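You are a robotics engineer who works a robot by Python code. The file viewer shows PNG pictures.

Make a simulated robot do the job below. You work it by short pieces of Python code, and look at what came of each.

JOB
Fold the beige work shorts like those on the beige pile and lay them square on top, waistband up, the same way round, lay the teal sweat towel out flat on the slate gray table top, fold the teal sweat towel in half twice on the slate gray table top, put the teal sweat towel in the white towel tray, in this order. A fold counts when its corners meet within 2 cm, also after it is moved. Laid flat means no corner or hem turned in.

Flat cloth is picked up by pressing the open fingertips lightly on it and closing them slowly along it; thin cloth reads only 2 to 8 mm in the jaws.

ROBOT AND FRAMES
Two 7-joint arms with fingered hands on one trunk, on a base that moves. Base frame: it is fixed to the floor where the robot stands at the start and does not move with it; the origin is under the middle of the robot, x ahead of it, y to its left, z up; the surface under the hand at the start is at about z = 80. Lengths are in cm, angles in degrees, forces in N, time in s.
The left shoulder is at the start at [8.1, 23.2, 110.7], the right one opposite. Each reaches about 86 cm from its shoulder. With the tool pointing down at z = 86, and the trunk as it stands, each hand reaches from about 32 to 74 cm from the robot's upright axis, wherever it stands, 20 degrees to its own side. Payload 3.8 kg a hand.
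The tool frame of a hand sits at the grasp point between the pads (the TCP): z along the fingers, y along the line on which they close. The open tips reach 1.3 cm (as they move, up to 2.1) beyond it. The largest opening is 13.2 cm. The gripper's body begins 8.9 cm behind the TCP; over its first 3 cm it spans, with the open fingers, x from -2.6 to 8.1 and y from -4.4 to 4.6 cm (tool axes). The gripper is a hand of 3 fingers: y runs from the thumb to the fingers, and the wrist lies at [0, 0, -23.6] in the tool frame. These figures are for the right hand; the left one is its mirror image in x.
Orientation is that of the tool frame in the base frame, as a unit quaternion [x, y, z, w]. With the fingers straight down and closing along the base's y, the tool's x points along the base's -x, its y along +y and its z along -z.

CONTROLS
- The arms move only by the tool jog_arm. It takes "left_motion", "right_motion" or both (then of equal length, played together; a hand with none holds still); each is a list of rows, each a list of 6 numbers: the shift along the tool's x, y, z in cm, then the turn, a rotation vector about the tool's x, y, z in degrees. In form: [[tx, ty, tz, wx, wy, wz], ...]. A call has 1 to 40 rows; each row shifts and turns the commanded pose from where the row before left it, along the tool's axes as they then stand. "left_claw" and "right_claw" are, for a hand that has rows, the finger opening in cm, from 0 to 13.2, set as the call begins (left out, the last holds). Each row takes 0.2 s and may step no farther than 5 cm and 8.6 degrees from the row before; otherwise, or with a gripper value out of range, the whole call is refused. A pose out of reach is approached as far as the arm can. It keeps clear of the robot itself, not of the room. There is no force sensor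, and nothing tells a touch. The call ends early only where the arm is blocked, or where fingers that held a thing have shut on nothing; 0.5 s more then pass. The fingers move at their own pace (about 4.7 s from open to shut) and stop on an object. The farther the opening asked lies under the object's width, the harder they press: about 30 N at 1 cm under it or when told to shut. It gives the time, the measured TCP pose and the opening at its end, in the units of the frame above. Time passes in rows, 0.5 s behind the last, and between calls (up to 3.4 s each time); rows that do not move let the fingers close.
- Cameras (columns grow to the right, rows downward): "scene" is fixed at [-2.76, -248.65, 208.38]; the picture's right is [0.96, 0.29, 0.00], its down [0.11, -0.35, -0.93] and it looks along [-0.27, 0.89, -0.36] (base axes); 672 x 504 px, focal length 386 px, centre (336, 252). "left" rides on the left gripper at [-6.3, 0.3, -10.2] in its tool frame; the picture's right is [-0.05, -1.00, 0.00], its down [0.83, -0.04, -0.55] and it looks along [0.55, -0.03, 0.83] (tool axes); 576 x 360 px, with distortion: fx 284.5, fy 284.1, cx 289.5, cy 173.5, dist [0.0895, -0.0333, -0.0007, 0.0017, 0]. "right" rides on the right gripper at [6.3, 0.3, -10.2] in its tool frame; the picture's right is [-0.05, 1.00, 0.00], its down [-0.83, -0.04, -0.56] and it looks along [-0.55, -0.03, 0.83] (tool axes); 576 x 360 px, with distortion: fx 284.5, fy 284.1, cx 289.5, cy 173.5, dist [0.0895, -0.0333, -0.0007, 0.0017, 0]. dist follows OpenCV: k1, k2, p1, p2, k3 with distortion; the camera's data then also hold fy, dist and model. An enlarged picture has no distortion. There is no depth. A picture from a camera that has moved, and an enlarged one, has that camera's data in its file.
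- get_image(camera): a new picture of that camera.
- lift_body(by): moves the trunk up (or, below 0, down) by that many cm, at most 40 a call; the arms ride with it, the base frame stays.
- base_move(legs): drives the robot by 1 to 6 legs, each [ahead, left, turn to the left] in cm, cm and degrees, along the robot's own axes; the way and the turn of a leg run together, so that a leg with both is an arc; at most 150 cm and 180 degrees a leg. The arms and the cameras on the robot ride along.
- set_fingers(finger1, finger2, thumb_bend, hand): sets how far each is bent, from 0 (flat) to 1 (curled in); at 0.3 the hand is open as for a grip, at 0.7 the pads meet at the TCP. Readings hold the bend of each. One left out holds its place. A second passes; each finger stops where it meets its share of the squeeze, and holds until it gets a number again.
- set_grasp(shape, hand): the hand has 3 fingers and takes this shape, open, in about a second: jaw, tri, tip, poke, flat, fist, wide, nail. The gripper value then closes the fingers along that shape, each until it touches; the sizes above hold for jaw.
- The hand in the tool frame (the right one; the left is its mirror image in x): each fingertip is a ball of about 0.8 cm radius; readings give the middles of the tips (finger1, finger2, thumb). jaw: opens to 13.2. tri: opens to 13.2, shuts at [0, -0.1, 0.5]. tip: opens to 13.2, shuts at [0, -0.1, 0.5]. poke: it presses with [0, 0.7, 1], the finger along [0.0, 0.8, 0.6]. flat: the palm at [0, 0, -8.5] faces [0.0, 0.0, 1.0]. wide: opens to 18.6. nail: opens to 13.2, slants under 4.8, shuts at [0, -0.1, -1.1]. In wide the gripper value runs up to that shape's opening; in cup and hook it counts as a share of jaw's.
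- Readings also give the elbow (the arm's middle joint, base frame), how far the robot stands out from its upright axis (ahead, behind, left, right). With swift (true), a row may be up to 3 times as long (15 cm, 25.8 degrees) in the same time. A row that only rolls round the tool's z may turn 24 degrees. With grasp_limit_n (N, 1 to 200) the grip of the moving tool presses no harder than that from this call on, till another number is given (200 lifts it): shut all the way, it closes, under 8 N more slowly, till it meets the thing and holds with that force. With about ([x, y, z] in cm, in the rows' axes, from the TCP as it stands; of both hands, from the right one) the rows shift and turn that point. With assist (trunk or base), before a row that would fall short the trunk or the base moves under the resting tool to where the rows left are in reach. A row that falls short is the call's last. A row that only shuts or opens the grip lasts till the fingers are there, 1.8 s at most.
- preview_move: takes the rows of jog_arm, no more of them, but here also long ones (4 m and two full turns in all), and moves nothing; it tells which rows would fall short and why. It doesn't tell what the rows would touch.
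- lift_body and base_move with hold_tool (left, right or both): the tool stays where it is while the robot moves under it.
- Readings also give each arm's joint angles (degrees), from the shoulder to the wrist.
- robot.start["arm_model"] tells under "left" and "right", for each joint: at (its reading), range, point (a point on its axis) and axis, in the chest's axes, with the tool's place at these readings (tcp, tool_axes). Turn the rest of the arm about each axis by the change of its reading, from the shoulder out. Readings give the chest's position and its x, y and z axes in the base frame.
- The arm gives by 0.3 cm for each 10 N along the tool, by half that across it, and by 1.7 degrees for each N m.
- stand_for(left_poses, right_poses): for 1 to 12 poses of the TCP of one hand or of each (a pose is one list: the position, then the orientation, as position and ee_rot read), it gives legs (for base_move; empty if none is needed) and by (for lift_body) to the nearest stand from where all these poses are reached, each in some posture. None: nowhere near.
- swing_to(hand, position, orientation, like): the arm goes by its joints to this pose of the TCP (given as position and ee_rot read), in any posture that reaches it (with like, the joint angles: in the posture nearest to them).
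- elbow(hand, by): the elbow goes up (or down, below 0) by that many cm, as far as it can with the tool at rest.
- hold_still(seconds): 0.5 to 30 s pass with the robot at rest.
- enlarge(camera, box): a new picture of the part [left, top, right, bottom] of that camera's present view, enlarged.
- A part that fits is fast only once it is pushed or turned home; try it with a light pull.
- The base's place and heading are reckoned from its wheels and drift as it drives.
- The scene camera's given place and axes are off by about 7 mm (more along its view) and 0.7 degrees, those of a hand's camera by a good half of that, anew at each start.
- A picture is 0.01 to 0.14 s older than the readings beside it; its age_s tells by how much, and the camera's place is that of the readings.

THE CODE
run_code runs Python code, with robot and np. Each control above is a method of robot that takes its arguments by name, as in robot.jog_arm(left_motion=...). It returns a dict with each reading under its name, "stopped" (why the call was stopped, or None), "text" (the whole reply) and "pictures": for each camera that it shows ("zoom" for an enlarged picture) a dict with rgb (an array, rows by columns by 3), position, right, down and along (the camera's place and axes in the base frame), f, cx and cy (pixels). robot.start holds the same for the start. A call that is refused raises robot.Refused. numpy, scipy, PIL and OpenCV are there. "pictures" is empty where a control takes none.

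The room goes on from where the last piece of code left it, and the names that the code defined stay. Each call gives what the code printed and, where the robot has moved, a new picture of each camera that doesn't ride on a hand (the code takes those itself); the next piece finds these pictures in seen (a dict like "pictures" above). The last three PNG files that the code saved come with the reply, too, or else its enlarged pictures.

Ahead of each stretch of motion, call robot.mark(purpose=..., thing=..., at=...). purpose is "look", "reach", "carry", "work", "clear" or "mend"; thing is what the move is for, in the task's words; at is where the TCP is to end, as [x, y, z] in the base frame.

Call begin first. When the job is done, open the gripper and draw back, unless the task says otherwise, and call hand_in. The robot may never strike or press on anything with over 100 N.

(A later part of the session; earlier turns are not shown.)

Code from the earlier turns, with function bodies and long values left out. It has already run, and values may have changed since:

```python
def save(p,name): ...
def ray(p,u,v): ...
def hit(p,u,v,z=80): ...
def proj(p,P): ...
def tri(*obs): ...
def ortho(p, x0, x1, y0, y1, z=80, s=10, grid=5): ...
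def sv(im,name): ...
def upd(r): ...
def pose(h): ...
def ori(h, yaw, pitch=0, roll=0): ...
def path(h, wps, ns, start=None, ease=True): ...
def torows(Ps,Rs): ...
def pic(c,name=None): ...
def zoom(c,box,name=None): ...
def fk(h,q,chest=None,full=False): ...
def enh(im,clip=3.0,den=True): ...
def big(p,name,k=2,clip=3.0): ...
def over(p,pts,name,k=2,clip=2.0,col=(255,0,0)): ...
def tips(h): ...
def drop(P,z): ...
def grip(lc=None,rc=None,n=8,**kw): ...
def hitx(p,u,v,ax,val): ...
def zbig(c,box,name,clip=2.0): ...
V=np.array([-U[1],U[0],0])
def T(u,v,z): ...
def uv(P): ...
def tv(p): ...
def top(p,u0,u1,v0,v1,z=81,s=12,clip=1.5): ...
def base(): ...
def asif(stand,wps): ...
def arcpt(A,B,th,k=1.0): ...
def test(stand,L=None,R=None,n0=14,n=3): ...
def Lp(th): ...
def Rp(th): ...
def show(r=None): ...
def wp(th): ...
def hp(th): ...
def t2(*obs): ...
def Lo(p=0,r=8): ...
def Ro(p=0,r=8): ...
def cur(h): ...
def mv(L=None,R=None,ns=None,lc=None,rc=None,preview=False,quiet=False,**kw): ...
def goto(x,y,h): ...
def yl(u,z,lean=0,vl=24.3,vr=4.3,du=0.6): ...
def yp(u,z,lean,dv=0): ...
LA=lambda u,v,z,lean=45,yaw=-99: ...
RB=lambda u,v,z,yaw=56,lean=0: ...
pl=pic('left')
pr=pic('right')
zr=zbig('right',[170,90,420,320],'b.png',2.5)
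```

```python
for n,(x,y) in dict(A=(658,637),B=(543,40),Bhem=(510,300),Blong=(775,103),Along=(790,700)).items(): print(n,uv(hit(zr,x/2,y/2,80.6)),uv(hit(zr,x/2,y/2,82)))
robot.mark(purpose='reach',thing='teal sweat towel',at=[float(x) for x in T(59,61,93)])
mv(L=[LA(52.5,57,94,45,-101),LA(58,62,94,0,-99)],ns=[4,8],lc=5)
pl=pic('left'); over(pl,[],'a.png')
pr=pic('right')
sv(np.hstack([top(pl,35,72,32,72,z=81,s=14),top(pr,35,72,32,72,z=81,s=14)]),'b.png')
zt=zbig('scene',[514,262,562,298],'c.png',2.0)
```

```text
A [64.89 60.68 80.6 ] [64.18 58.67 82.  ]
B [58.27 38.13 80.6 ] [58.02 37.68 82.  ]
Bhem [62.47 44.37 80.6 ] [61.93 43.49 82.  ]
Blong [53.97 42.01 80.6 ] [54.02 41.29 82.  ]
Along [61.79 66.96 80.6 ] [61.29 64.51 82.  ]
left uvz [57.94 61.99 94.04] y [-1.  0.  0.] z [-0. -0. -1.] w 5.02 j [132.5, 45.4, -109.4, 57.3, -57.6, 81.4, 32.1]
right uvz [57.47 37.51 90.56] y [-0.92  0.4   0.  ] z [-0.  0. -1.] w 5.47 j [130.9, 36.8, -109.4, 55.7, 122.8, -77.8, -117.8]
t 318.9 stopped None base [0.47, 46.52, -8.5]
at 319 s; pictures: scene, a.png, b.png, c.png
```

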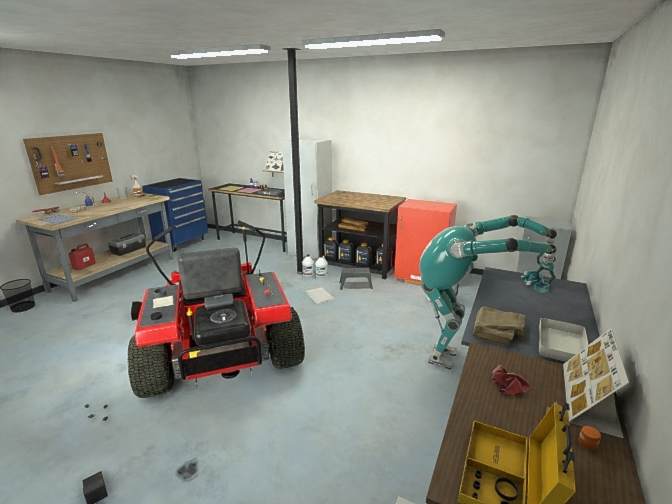

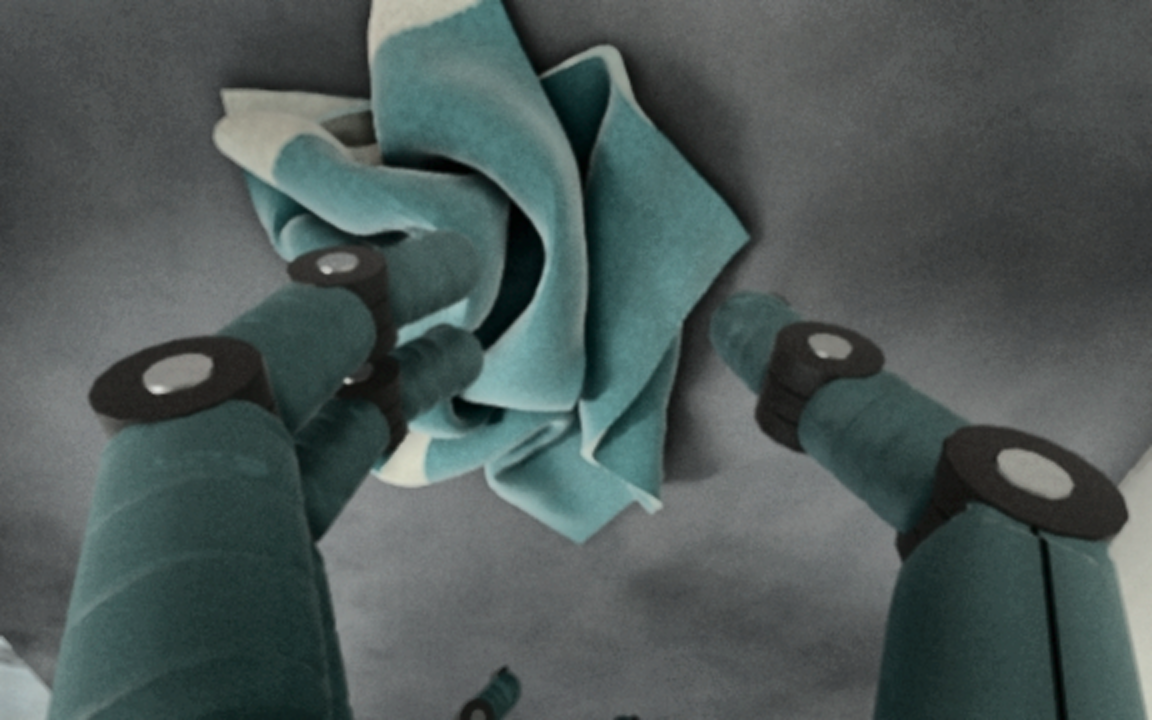

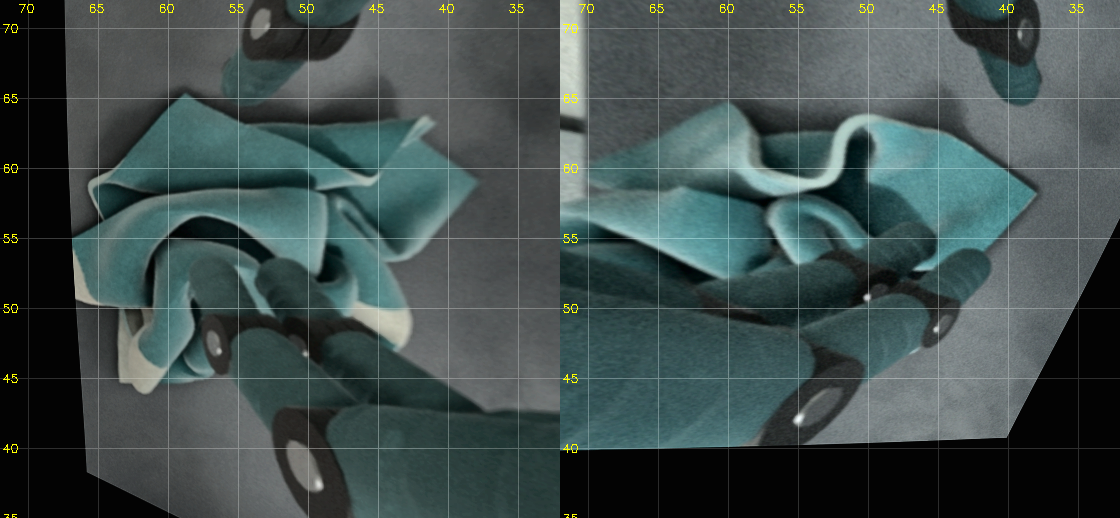

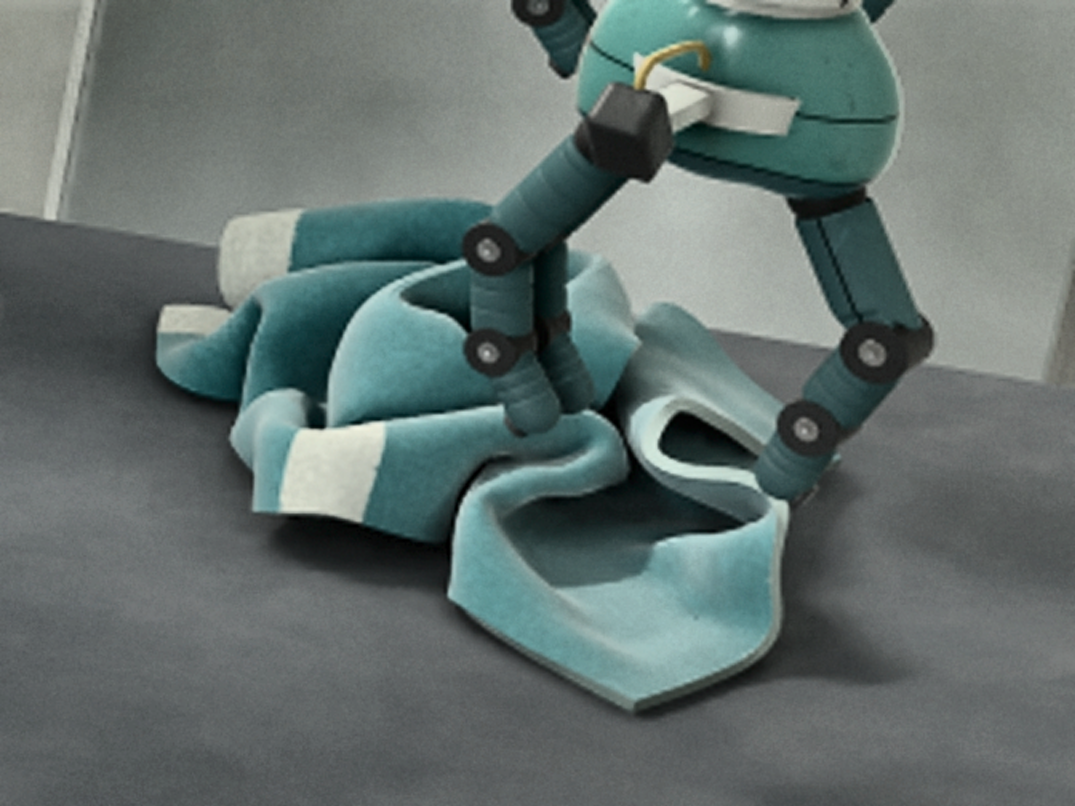

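```python
zl=zbig('left',[260,10,400,200],'a.png',2.5)
zr=zbig('right',[270,210,430,340],'b.png',2.5)
print('A',t2((pl,750,238,2),(pr,642,585,2)))
print('hem kink',t2((pl,683,322,2),(pr,700,542,2)))
print('hem top',t2((pl,590,458,2),(pr,700,480,2)))
print('B',t2((pl,582,543,2),(pr,567,207,2)))
```

```text
A (array([64.75, 59.13, 81.66]), [0.44, 0.44])
hem kink (array([61.3 , 55.77, 82.83]), [1.44, 1.44])
hem top (array([58.5 , 49.18, 84.82]), [0.56, 0.56])
B (array([58.75, 38.01, 81.  ]), [0.49, 0.49])
at 319 s; pictures: a.png, b.png
```

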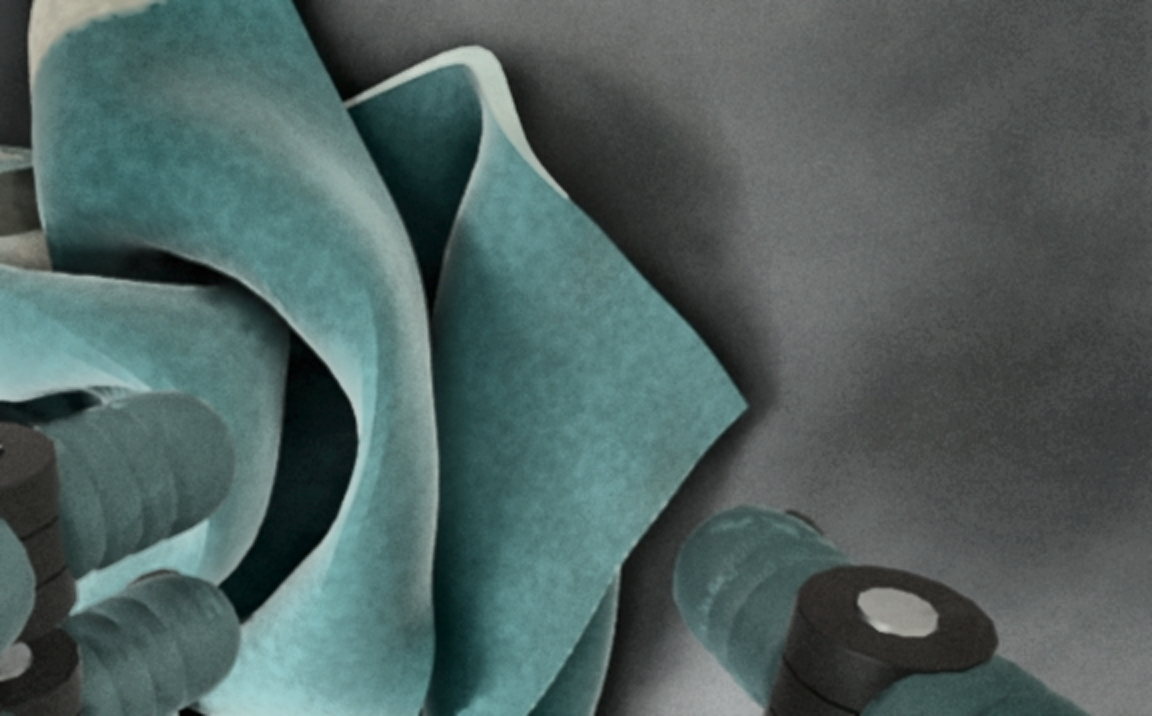

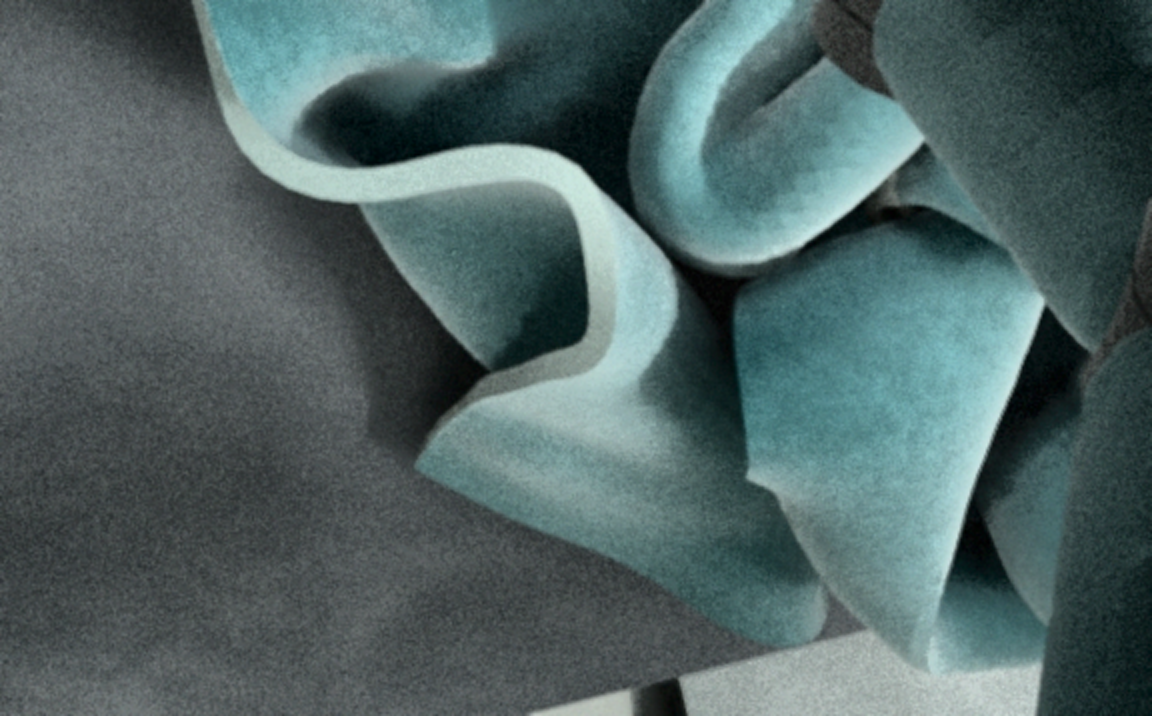

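```python
LS=lambda u,v,z,roll=-35,yaw=-9,pitch=0:(T(u,v,z),ori('left',yaw,pitch,roll))
RV=lambda u,v,z,yaw=-41,pitch=0,roll=0:(T(u,v,z),ori('right',yaw,pitch,roll))
Bc=np.array([58.5,38.0]); eh=np.array([0.55,0.835]); el=np.array([-0.79,0.61])
cB=Bc+3.7*eh+2.3*el; print(cB)
for pt in (0,8,15):
    r=mv(L=[LS(60.5,64,90,-18,-50,pt/2),LS(62.6,63,84.2,-35,-9,pt),LS(62.6,59.4,83.1,-35,-9,pt)],R=[RV(57.8,39.5,90,10),RV(cB[0],cB[1],86),RV(cB[0],cB[1],81.3)],ns=[8,9,5],preview=True)
```

```text
[58.72 42.49]
PREVIEW max step 1.17 turn 6.50
left hand would fall short: row 7, 8, 10, 12 (row 7: the arm is stretched; short by 0.7 cm and 6.0 degrees; another posture of the arm reaches the last pose; with assist the robot looks for a place from which the rows are in reach)
PREVIEW max step 1.17 turn 6.44
every row is in reach
PREVIEW max step 1.17 turn 6.42
every row is in reach
at 319 s; pictures: scene
```

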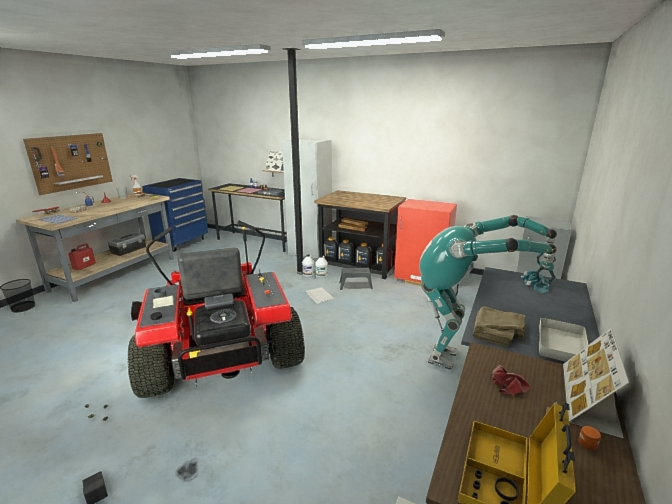

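```python
robot.mark(purpose='reach',thing='teal sweat towel',at=[float(x) for x in T(62.4,59.4,83.1)])
mv(L=[LS(60.5,64,90,-18,-50,6),LS(62.3,63,83.8,-35,-9,10)],R=[RV(57.8,39.5,90,10),RV(cB[0],cB[1],85.5)],ns=[8,9],lc=4,rc=4)
pl=pic('left');pr=pic('right')
over(pl,np.vstack([T(64.75,59.1,81.4),drop(tips('left'),81.1)[2]]),'a.png')
over(pr,np.vstack([T(58.5,38,80.5),drop(tips('right'),80.5)]),'b.png')
zt=zbig('scene',[520,262,562,298],'c.png',2.0)
print(uv(tips('left')),uv(tips('right')))
```

```text
left uvz [62.31 63.06 83.86] y [-0.11 -0.82  0.56] z [ 0.14 -0.57 -0.81] w 4.1 j [112.3, 54.5, -103.7, 54.0, -30.5, 55.8, 88.2]
right uvz [58.75 42.53 85.49] y [0.53 0.85 0.  ] z [ 0.  0. -1.] w 3.9 j [128.4, 23.3, -119.2, 41.3, 133.2, -74.0, -23.1]
t 322.7 stopped None base [0.47, 46.52, -8.5]
[[60.9  60.45 84.77]
 [63.19 60.43 85.27]
 [62.68 65.2  81.85]] [[59.24 45.61 84.94]
 [61.26 44.29 84.93]
 [57.2  40.04 85.12]]
at 323 s; pictures: scene, a.png, b.png, c.png
```

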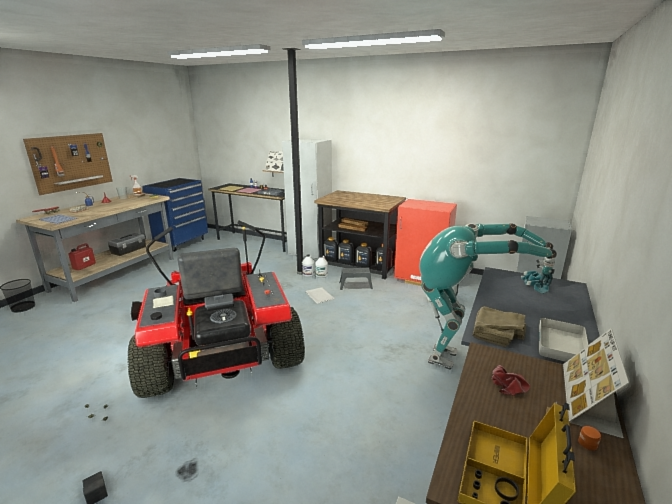

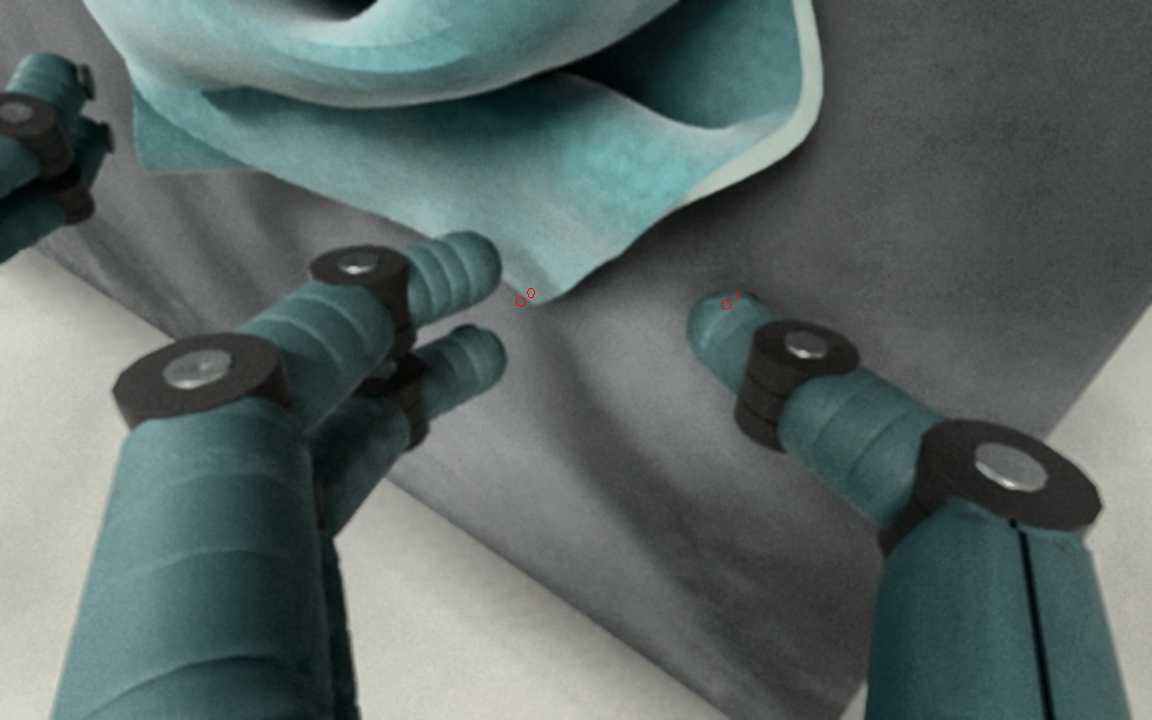

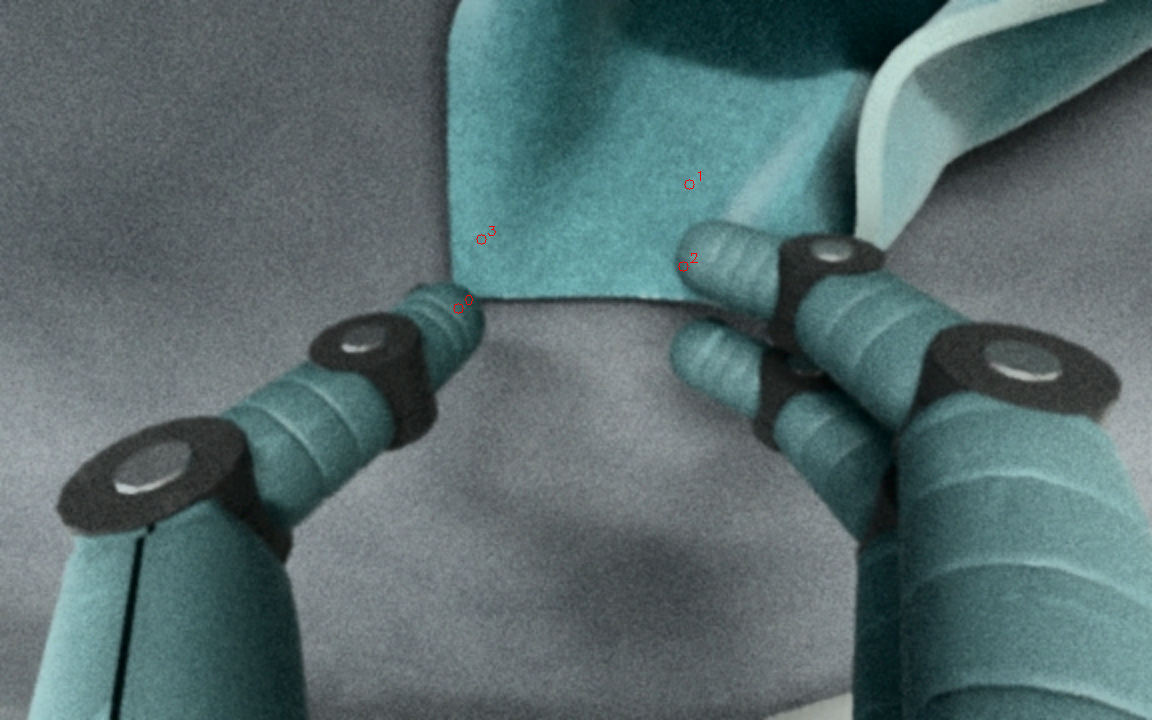

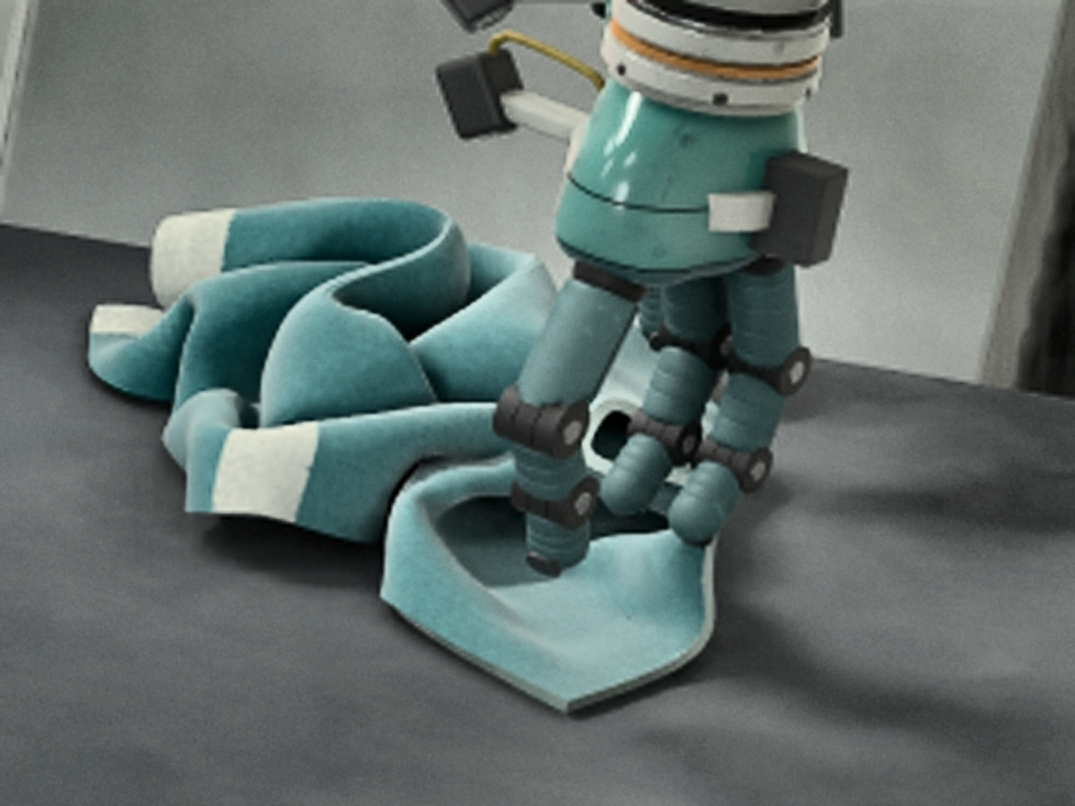

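```python
print('A',t2((zl,748,406,2),(pl,540,304,2)))
def curve_tri(p1,pts1,k1,p2,poly,k2):
    poly=np.array(poly,float); dense=np.vstack([np.linspace(poly[i],poly[i+1],20) for i in range(len(poly)-1)])
    for x,y in pts1:
        best=min((t2((p1,x,y,k1),(p2,a,b,k2)) for a,b in dense),key=lambda r:r[1][0]); print((x,y),best)
curve_tri(pl,[(570,288),(600,266),(625,252),(660,222),(690,203),(760,172)],2,zl,[(748,406),(712,348),(670,302),(620,248),(572,200),(530,150),(505,75)],2)
print('hem');curve_tri(pl,[(500,272),(400,225),(300,185)],2,zl,[(748,406),(690,475),(620,566),(560,660),(520,716)],2)
```

```text
A (array([65.81, 58.56, 80.11]), [0.18, 0.18])
(570, 288) (array([61.75, 62.62, 83.39]), [0.0, 0.0])
(600, 266) (array([60.25, 63.98, 84.22]), [0.0, 0.0])
(625, 252) (array([59.59, 64.66, 84.5 ]), [0.0, 0.0])
(660, 222) (array([59.62, 64.65, 83.38]), [0.01, 0.01])
(690, 203) (array([59.53, 64.86, 82.71]), [0.01, 0.01])
(760, 172) (array([59.38, 65.41, 81.32]), [0.12, 0.12])
hem
(500, 272) (array([65.02, 57.34, 80.28]), [0.0, 0.0])
(400, 225) (array([63.05, 55.31, 81.99]), [0.0, 0.0])
(300, 185) (array([61.63, 53.43, 83.44]), [0.02, 0.02])
at 323 s; pictures: none, as the robot has not moved
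```

```python
print(uv(hit(pl,270,152,80.7)),uv(hit(zl,374,203,80.7)))
c2=cB+0.25*el+0.1*eh
mv(L=[LS(61.5,62,83.2,-35,-9,10),LS(61.5,59.9,83.15,-35,-9,10),LS(61.9,58.9,83.15,-35,-9,10)],R=[RV(c2[0],c2[1],83.3),RV(c2[0],c2[1],81.9),RV(c2[0],c2[1],81.3)],ns=[3,3,2])
pl=pic('left');pr=pic('right')
over(pl,[],'a.png'); over(pr,[],'b.png')
print(uv(tips('left')),uv(tips('right')))
```

```text
[65.28 59.27 80.7 ] [65.52 58.65 80.7 ]
left uvz [61.83 59.06 83.29] y [-0.11 -0.82  0.56] z [ 0.14 -0.57 -0.81] w 3.9 j [113.4, 52.0, -104.6, 57.3, -31.8, 51.5, 92.6]
right uvz [58.54 42.81 81.63] y [0.53 0.85 0.01] z [ 0.    0.01 -1.  ] w 3.97 j [124.7, 22.0, -118.4, 40.9, 130.9, -70.8, -22.3]
t 324.8 stopped None base [0.47, 46.52, -8.5]
[[60.42 56.45 84.19]
 [62.72 56.43 84.7 ]
 [62.13 61.12 81.45]] [[58.95 45.74 81.14]
 [60.97 44.5  81.09]
 [56.99 40.33 81.25]]
at 325 s; pictures: scene, a.png, b.png
```

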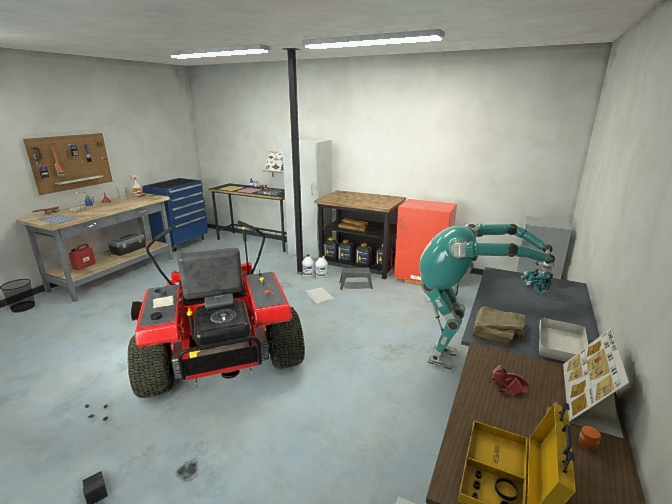

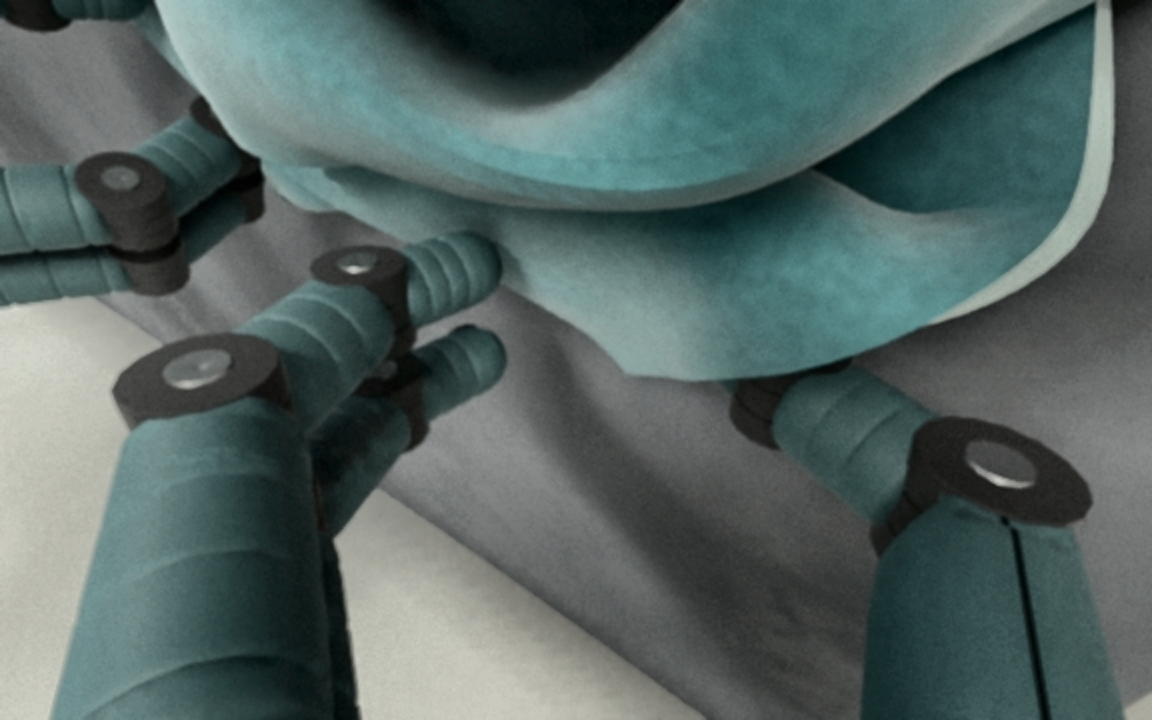

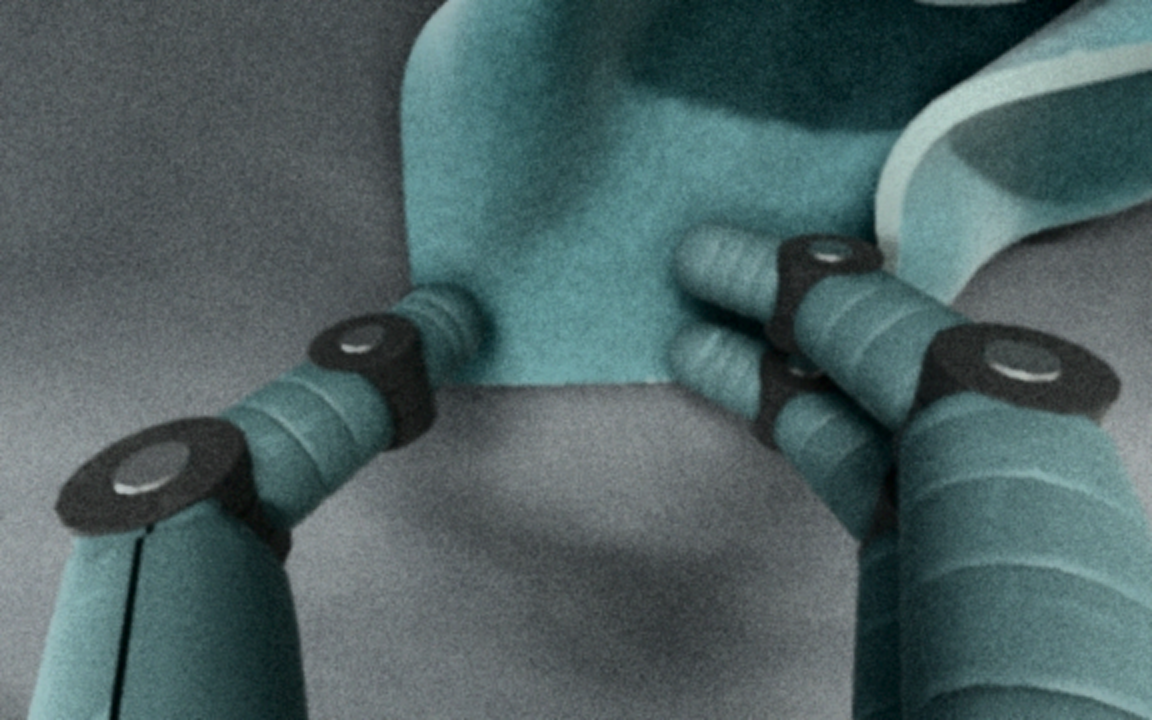

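```python
mv(L=[LS(62.1,59.2,83.7,-35,-9,10),LS(62.1,59.2,83.7,-35,-9,10)],R=[RV(c2[0],c2[1],81.35),RV(c2[0],c2[1],81.4)],ns=[5,5],lc=0,rc=0,quiet=True)
robot.mark(purpose='work',thing='teal sweat towel',at=[float(x) for x in T(59,61,90)])
mv(L=[LS(60,60.5,90,-30,-5,15)],R=[RV(58.3,41.5,89,-30,10)],ns=[6])
pl=pic('left');pr=pic('right')
sv(np.hstack([enh(pl['rgb'],2,False),enh(pr['rgb'],2,False)]),'b.png')
zt=zbig('scene',[514,256,566,298],'c.png',2.0)
```

```text
left uvz [59.96 60.49 90.03] y [-0.07 -0.88  0.48] z [ 0.26 -0.48 -0.84] w 0.0 j [127.8, 61.9, -113.5, 77.5, -41.4, 42.2, 109.5]
right uvz [58.28 41.52 89.05] y [0.36 0.93 0.  ] z [ 0.16 -0.06 -0.98] w 0.03 j [137.4, 30.4, -121.3, 61.4, 123.8, -64.9, -21.4]
t 329.0 stopped None base [0.47, 46.52, -8.5]
at 329 s; pictures: scene, b.png, c.png
```

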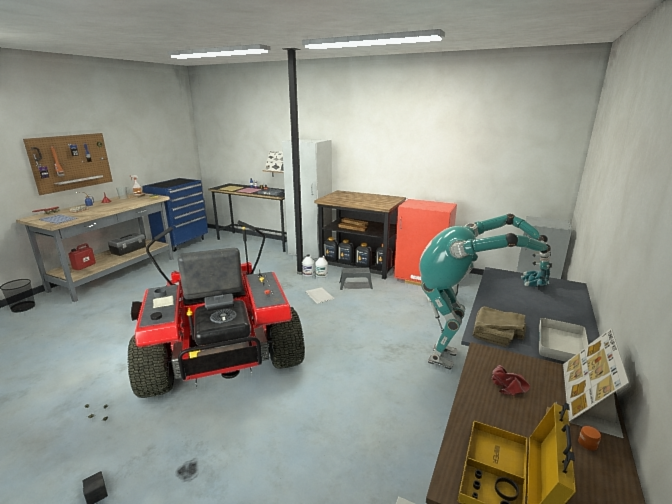

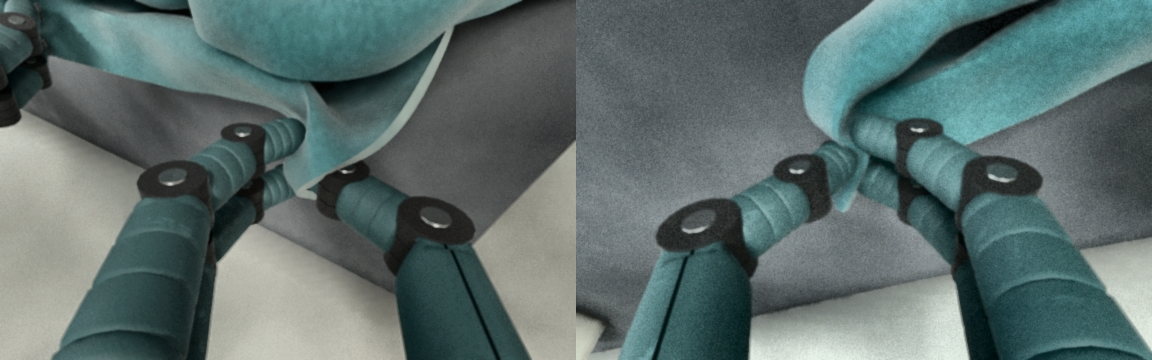

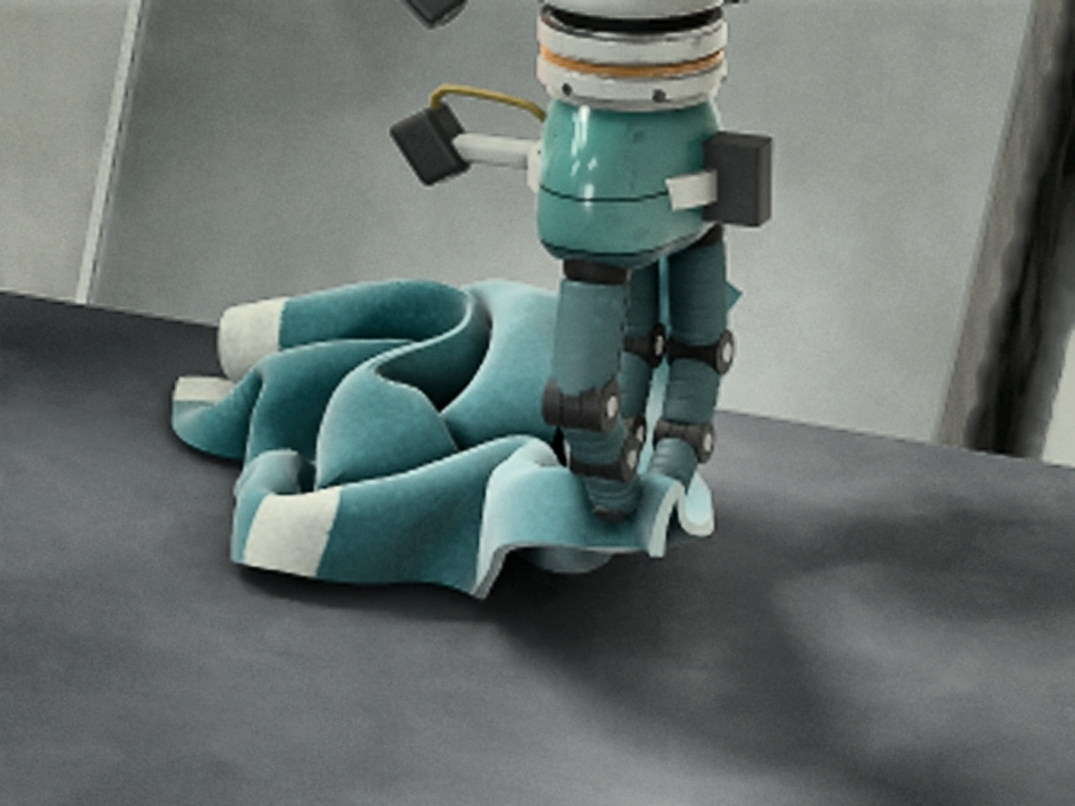

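```python
def tw(u,vc,z,pitch,d=20.5,yaw=0,rl=-35,rr=8):
    c,s=np.cos(np.radians(yaw)),np.sin(np.radians(yaw))
    return (T(u-s*d/2,vc+c*d/2,z),ori('left',-9+yaw,pitch,rl)),(T(u+s*d/2,vc-c*d/2,z),ori('right',-9+yaw,pitch,rr))
W=[tw(56,50,101,28),tw(52,48.5,118,48),tw(50,47,134,62)]
r=mv(L=[w[0] for w in W],R=[w[1] for w in W],ns=[6,6,7],preview=True)
```

```text
PREVIEW max step 3.15 turn 5.09
every row is in reach
at 329 s; pictures: scene
```

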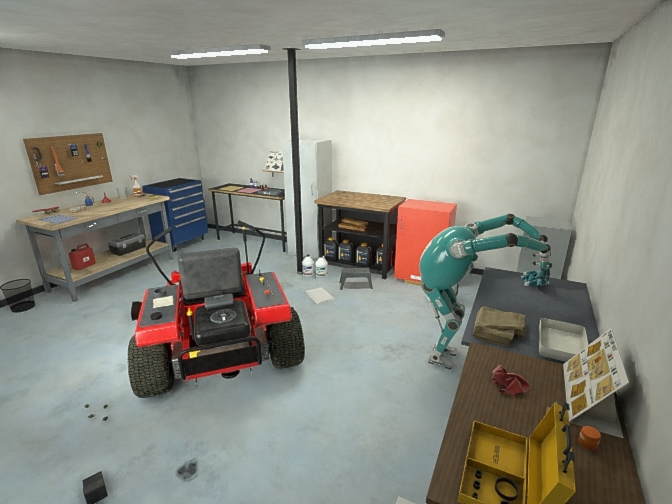

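```python
robot.mark(purpose='work',thing='teal sweat towel',at=[float(x) for x in T(50,57,134)])
mv(L=[w[0] for w in W],R=[w[1] for w in W],ns=[6,6,7])
pl=pic('left');pr=pic('right')
sv(np.hstack([enh(pl['rgb'],2,False),enh(pr['rgb'],2,False)]),'b.png')
zt=zbig('scene',[480,200,600,300],'c.png',2.0)
```

```text
left uvz [ 49.95  57.19 134.03] y [-0.51 -0.82  0.27] z [ 0.72 -0.57 -0.39] w 0.0 j [153.0, 81.6, -80.4, 97.8, -74.2, 53.3, 129.0]
right uvz [ 50.04  36.68 134.04] y [-0.11  0.99  0.06] z [ 0.88  0.13 -0.46] w 0.03 j [153.1, 65.2, -70.8, 97.5, 77.7, -85.3, -26.3]
t 333.3 stopped None base [0.47, 46.52, -8.5]
at 334 s; pictures: scene, b.png, c.png
```

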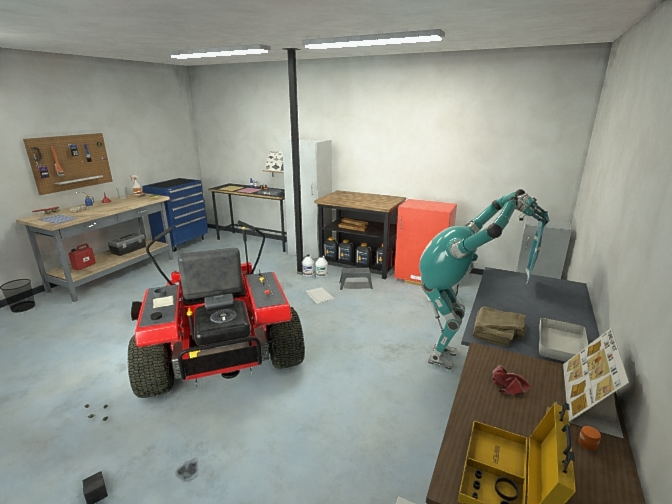

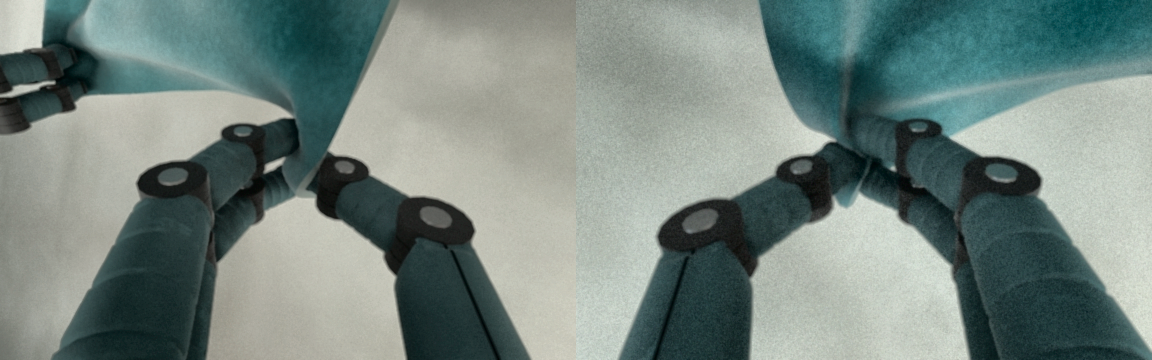

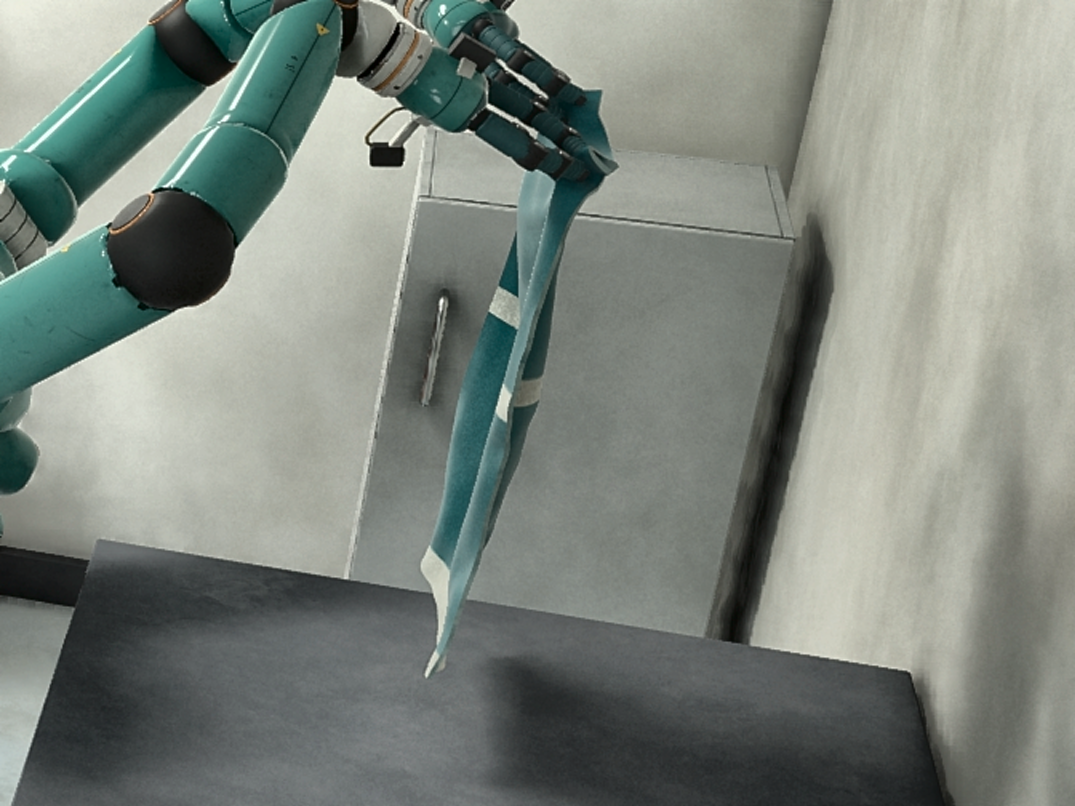

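```python
zt=zbig('scene',[480,200,600,300],'c.png',2.0)
pp=(proj(zt,np.vstack([pose('right')[0],pose('left')[0]]))+.5)*1.6; print(pp)
def onv(p,x,y,k,v):
    o,d=ray(p,x/k,y/k); t=(v-o@V)/(d@V); return uv(o+t*d)
off=np.array([578,165])-pp[0]; print(off)
for n,(x,y,v) in dict(br=(428,678,33),bl=(421,565,60),sr=(502,405,33),sl=(492,300,60),top=(578,165,36.7)).items(): print(n,onv(zt,x-off[0],y-off[1],1.6,v))
```

```text
[[533.77 175.18]
 [530.79 115.2 ]]
[ 44.23 -10.18]
br [46.19 33.   87.45]
bl [44.81 60.   87.21]
sr [ 47.8   33.   113.48]
sl [ 46.53  60.   114.26]
top [ 50.1   36.7  133.96]
at 336 s; pictures: c.png
```

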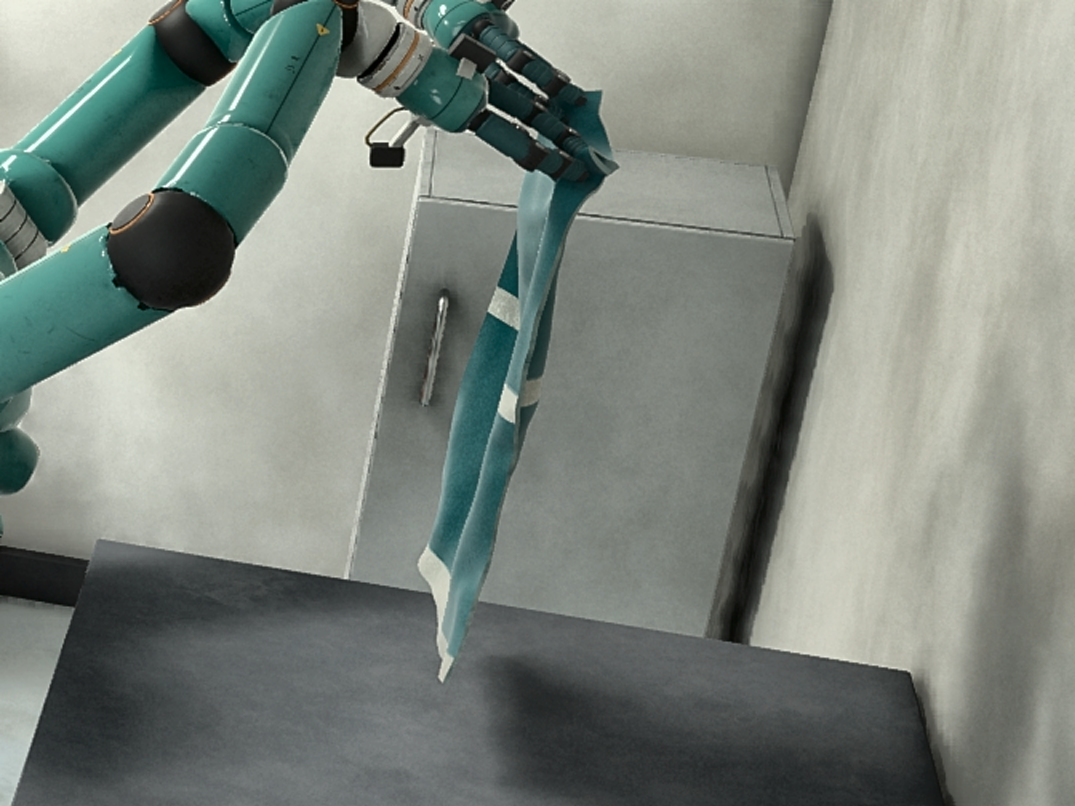

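```python
vc=35
W=[tw(13,vc,130,60),tw(11.5,vc,116,50),tw(15,vc,100,35),tw(24,vc,89.5,24),tw(34,vc,86,20)]
for su in (-30,-33):
    st=T(su,vc-0.5,0)
    test((st[0],st[1],-8.7),L=[w[0] for w in W],R=[w[1] for w in W],n0=5,n=5)
W2=[tw(67,vc,86,20),tw(70,vc,82.3,18),tw(73,vc,84,20,d=26)]
for su in (0,3):
    st=T(su,vc-0.5,0)
    test((st[0],st[1],-8.7),L=[w[0] for w in W2],R=[w[1] for w in W2],n0=16,n=4)
```

```text
(np.float64(-24.36884009159727), np.float64(38.68345424842722), -8.7) L R ['every row is in reach']
(np.float64(-27.333525235936925), np.float64(39.14241175727933), -8.7) L R ['every row is in reach']
(np.float64(5.278011351799314), np.float64(34.09387915990607), -8.7) L R ['every row is in reach']
(np.float64(8.242696496138972), np.float64(33.63492165105396), -8.7) L R ['every row is in reach']
at 336 s; pictures: scene
```

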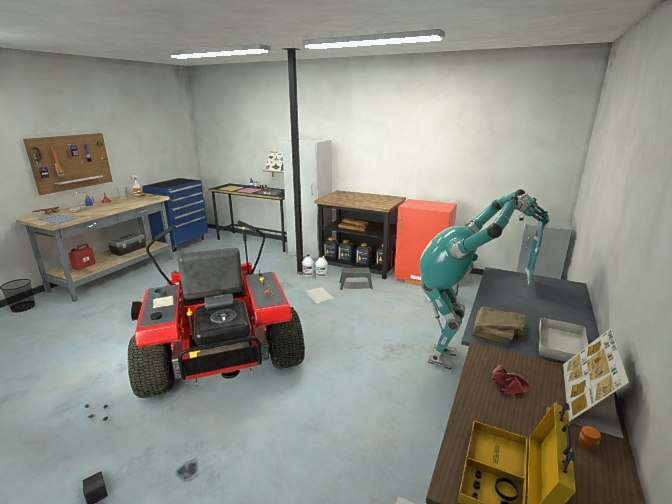

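```python
robot.mark(purpose='work',thing='teal sweat towel',at=[float(x) for x in T(34,45.5,86)])
st=T(-30,vc-0.5,0); goto(st[0],st[1],-8.7)
W=[tw(13,vc,131,60,d=20.7),tw(11.5,vc,116,50,d=21),tw(15,vc,100,35,d=21),tw(24,vc,89.5,24,d=21),tw(34,vc,86,20,d=21)]
mv(L=[w[0] for w in W],R=[w[1] for w in W],ns=[6,6,6,5,5])
pl=pic('left');pr=pic('right')
sv(np.hstack([enh(pl['rgb'],2,False),enh(pr['rgb'],2,False)]),'b.png')
zt=zbig('scene',[440,250,560,350],'c.png',2.0)
```

```text
left uvz [ 26.78  45.65 134.06] y [-0.51 -0.82  0.27] z [ 0.72 -0.58 -0.38] w 0.0 j [153.0, 81.8, -80.4, 98.1, -74.4, 53.1, 129.0]
right uvz [ 26.85  25.18 134.06] y [-0.11  0.99  0.06] z [ 0.88  0.13 -0.46] w 0.03 j [153.1, 65.2, -70.8, 97.6, 77.8, -85.3, -26.2]
t 338.5 stopped None base [-23.93, 38.25, -8.7]
left uvz [34.05 45.48 85.97] y [-0.21 -0.82  0.54] z [ 0.28 -0.58 -0.77] w 0.0 j [81.9, 57.1, -46.0, 86.6, -89.2, 61.1, 122.6]
right uvz [34.   24.51 85.92] y [-0.05  0.99  0.14] z [ 0.34  0.14 -0.93] w 0.03 j [111.0, 55.2, -82.7, 89.9, 81.5, -64.6, -28.6]
t 345.0 stopped None base [-23.97, 38.24, -8.7]
at 345 s; pictures: scene, b.png, c.png
```

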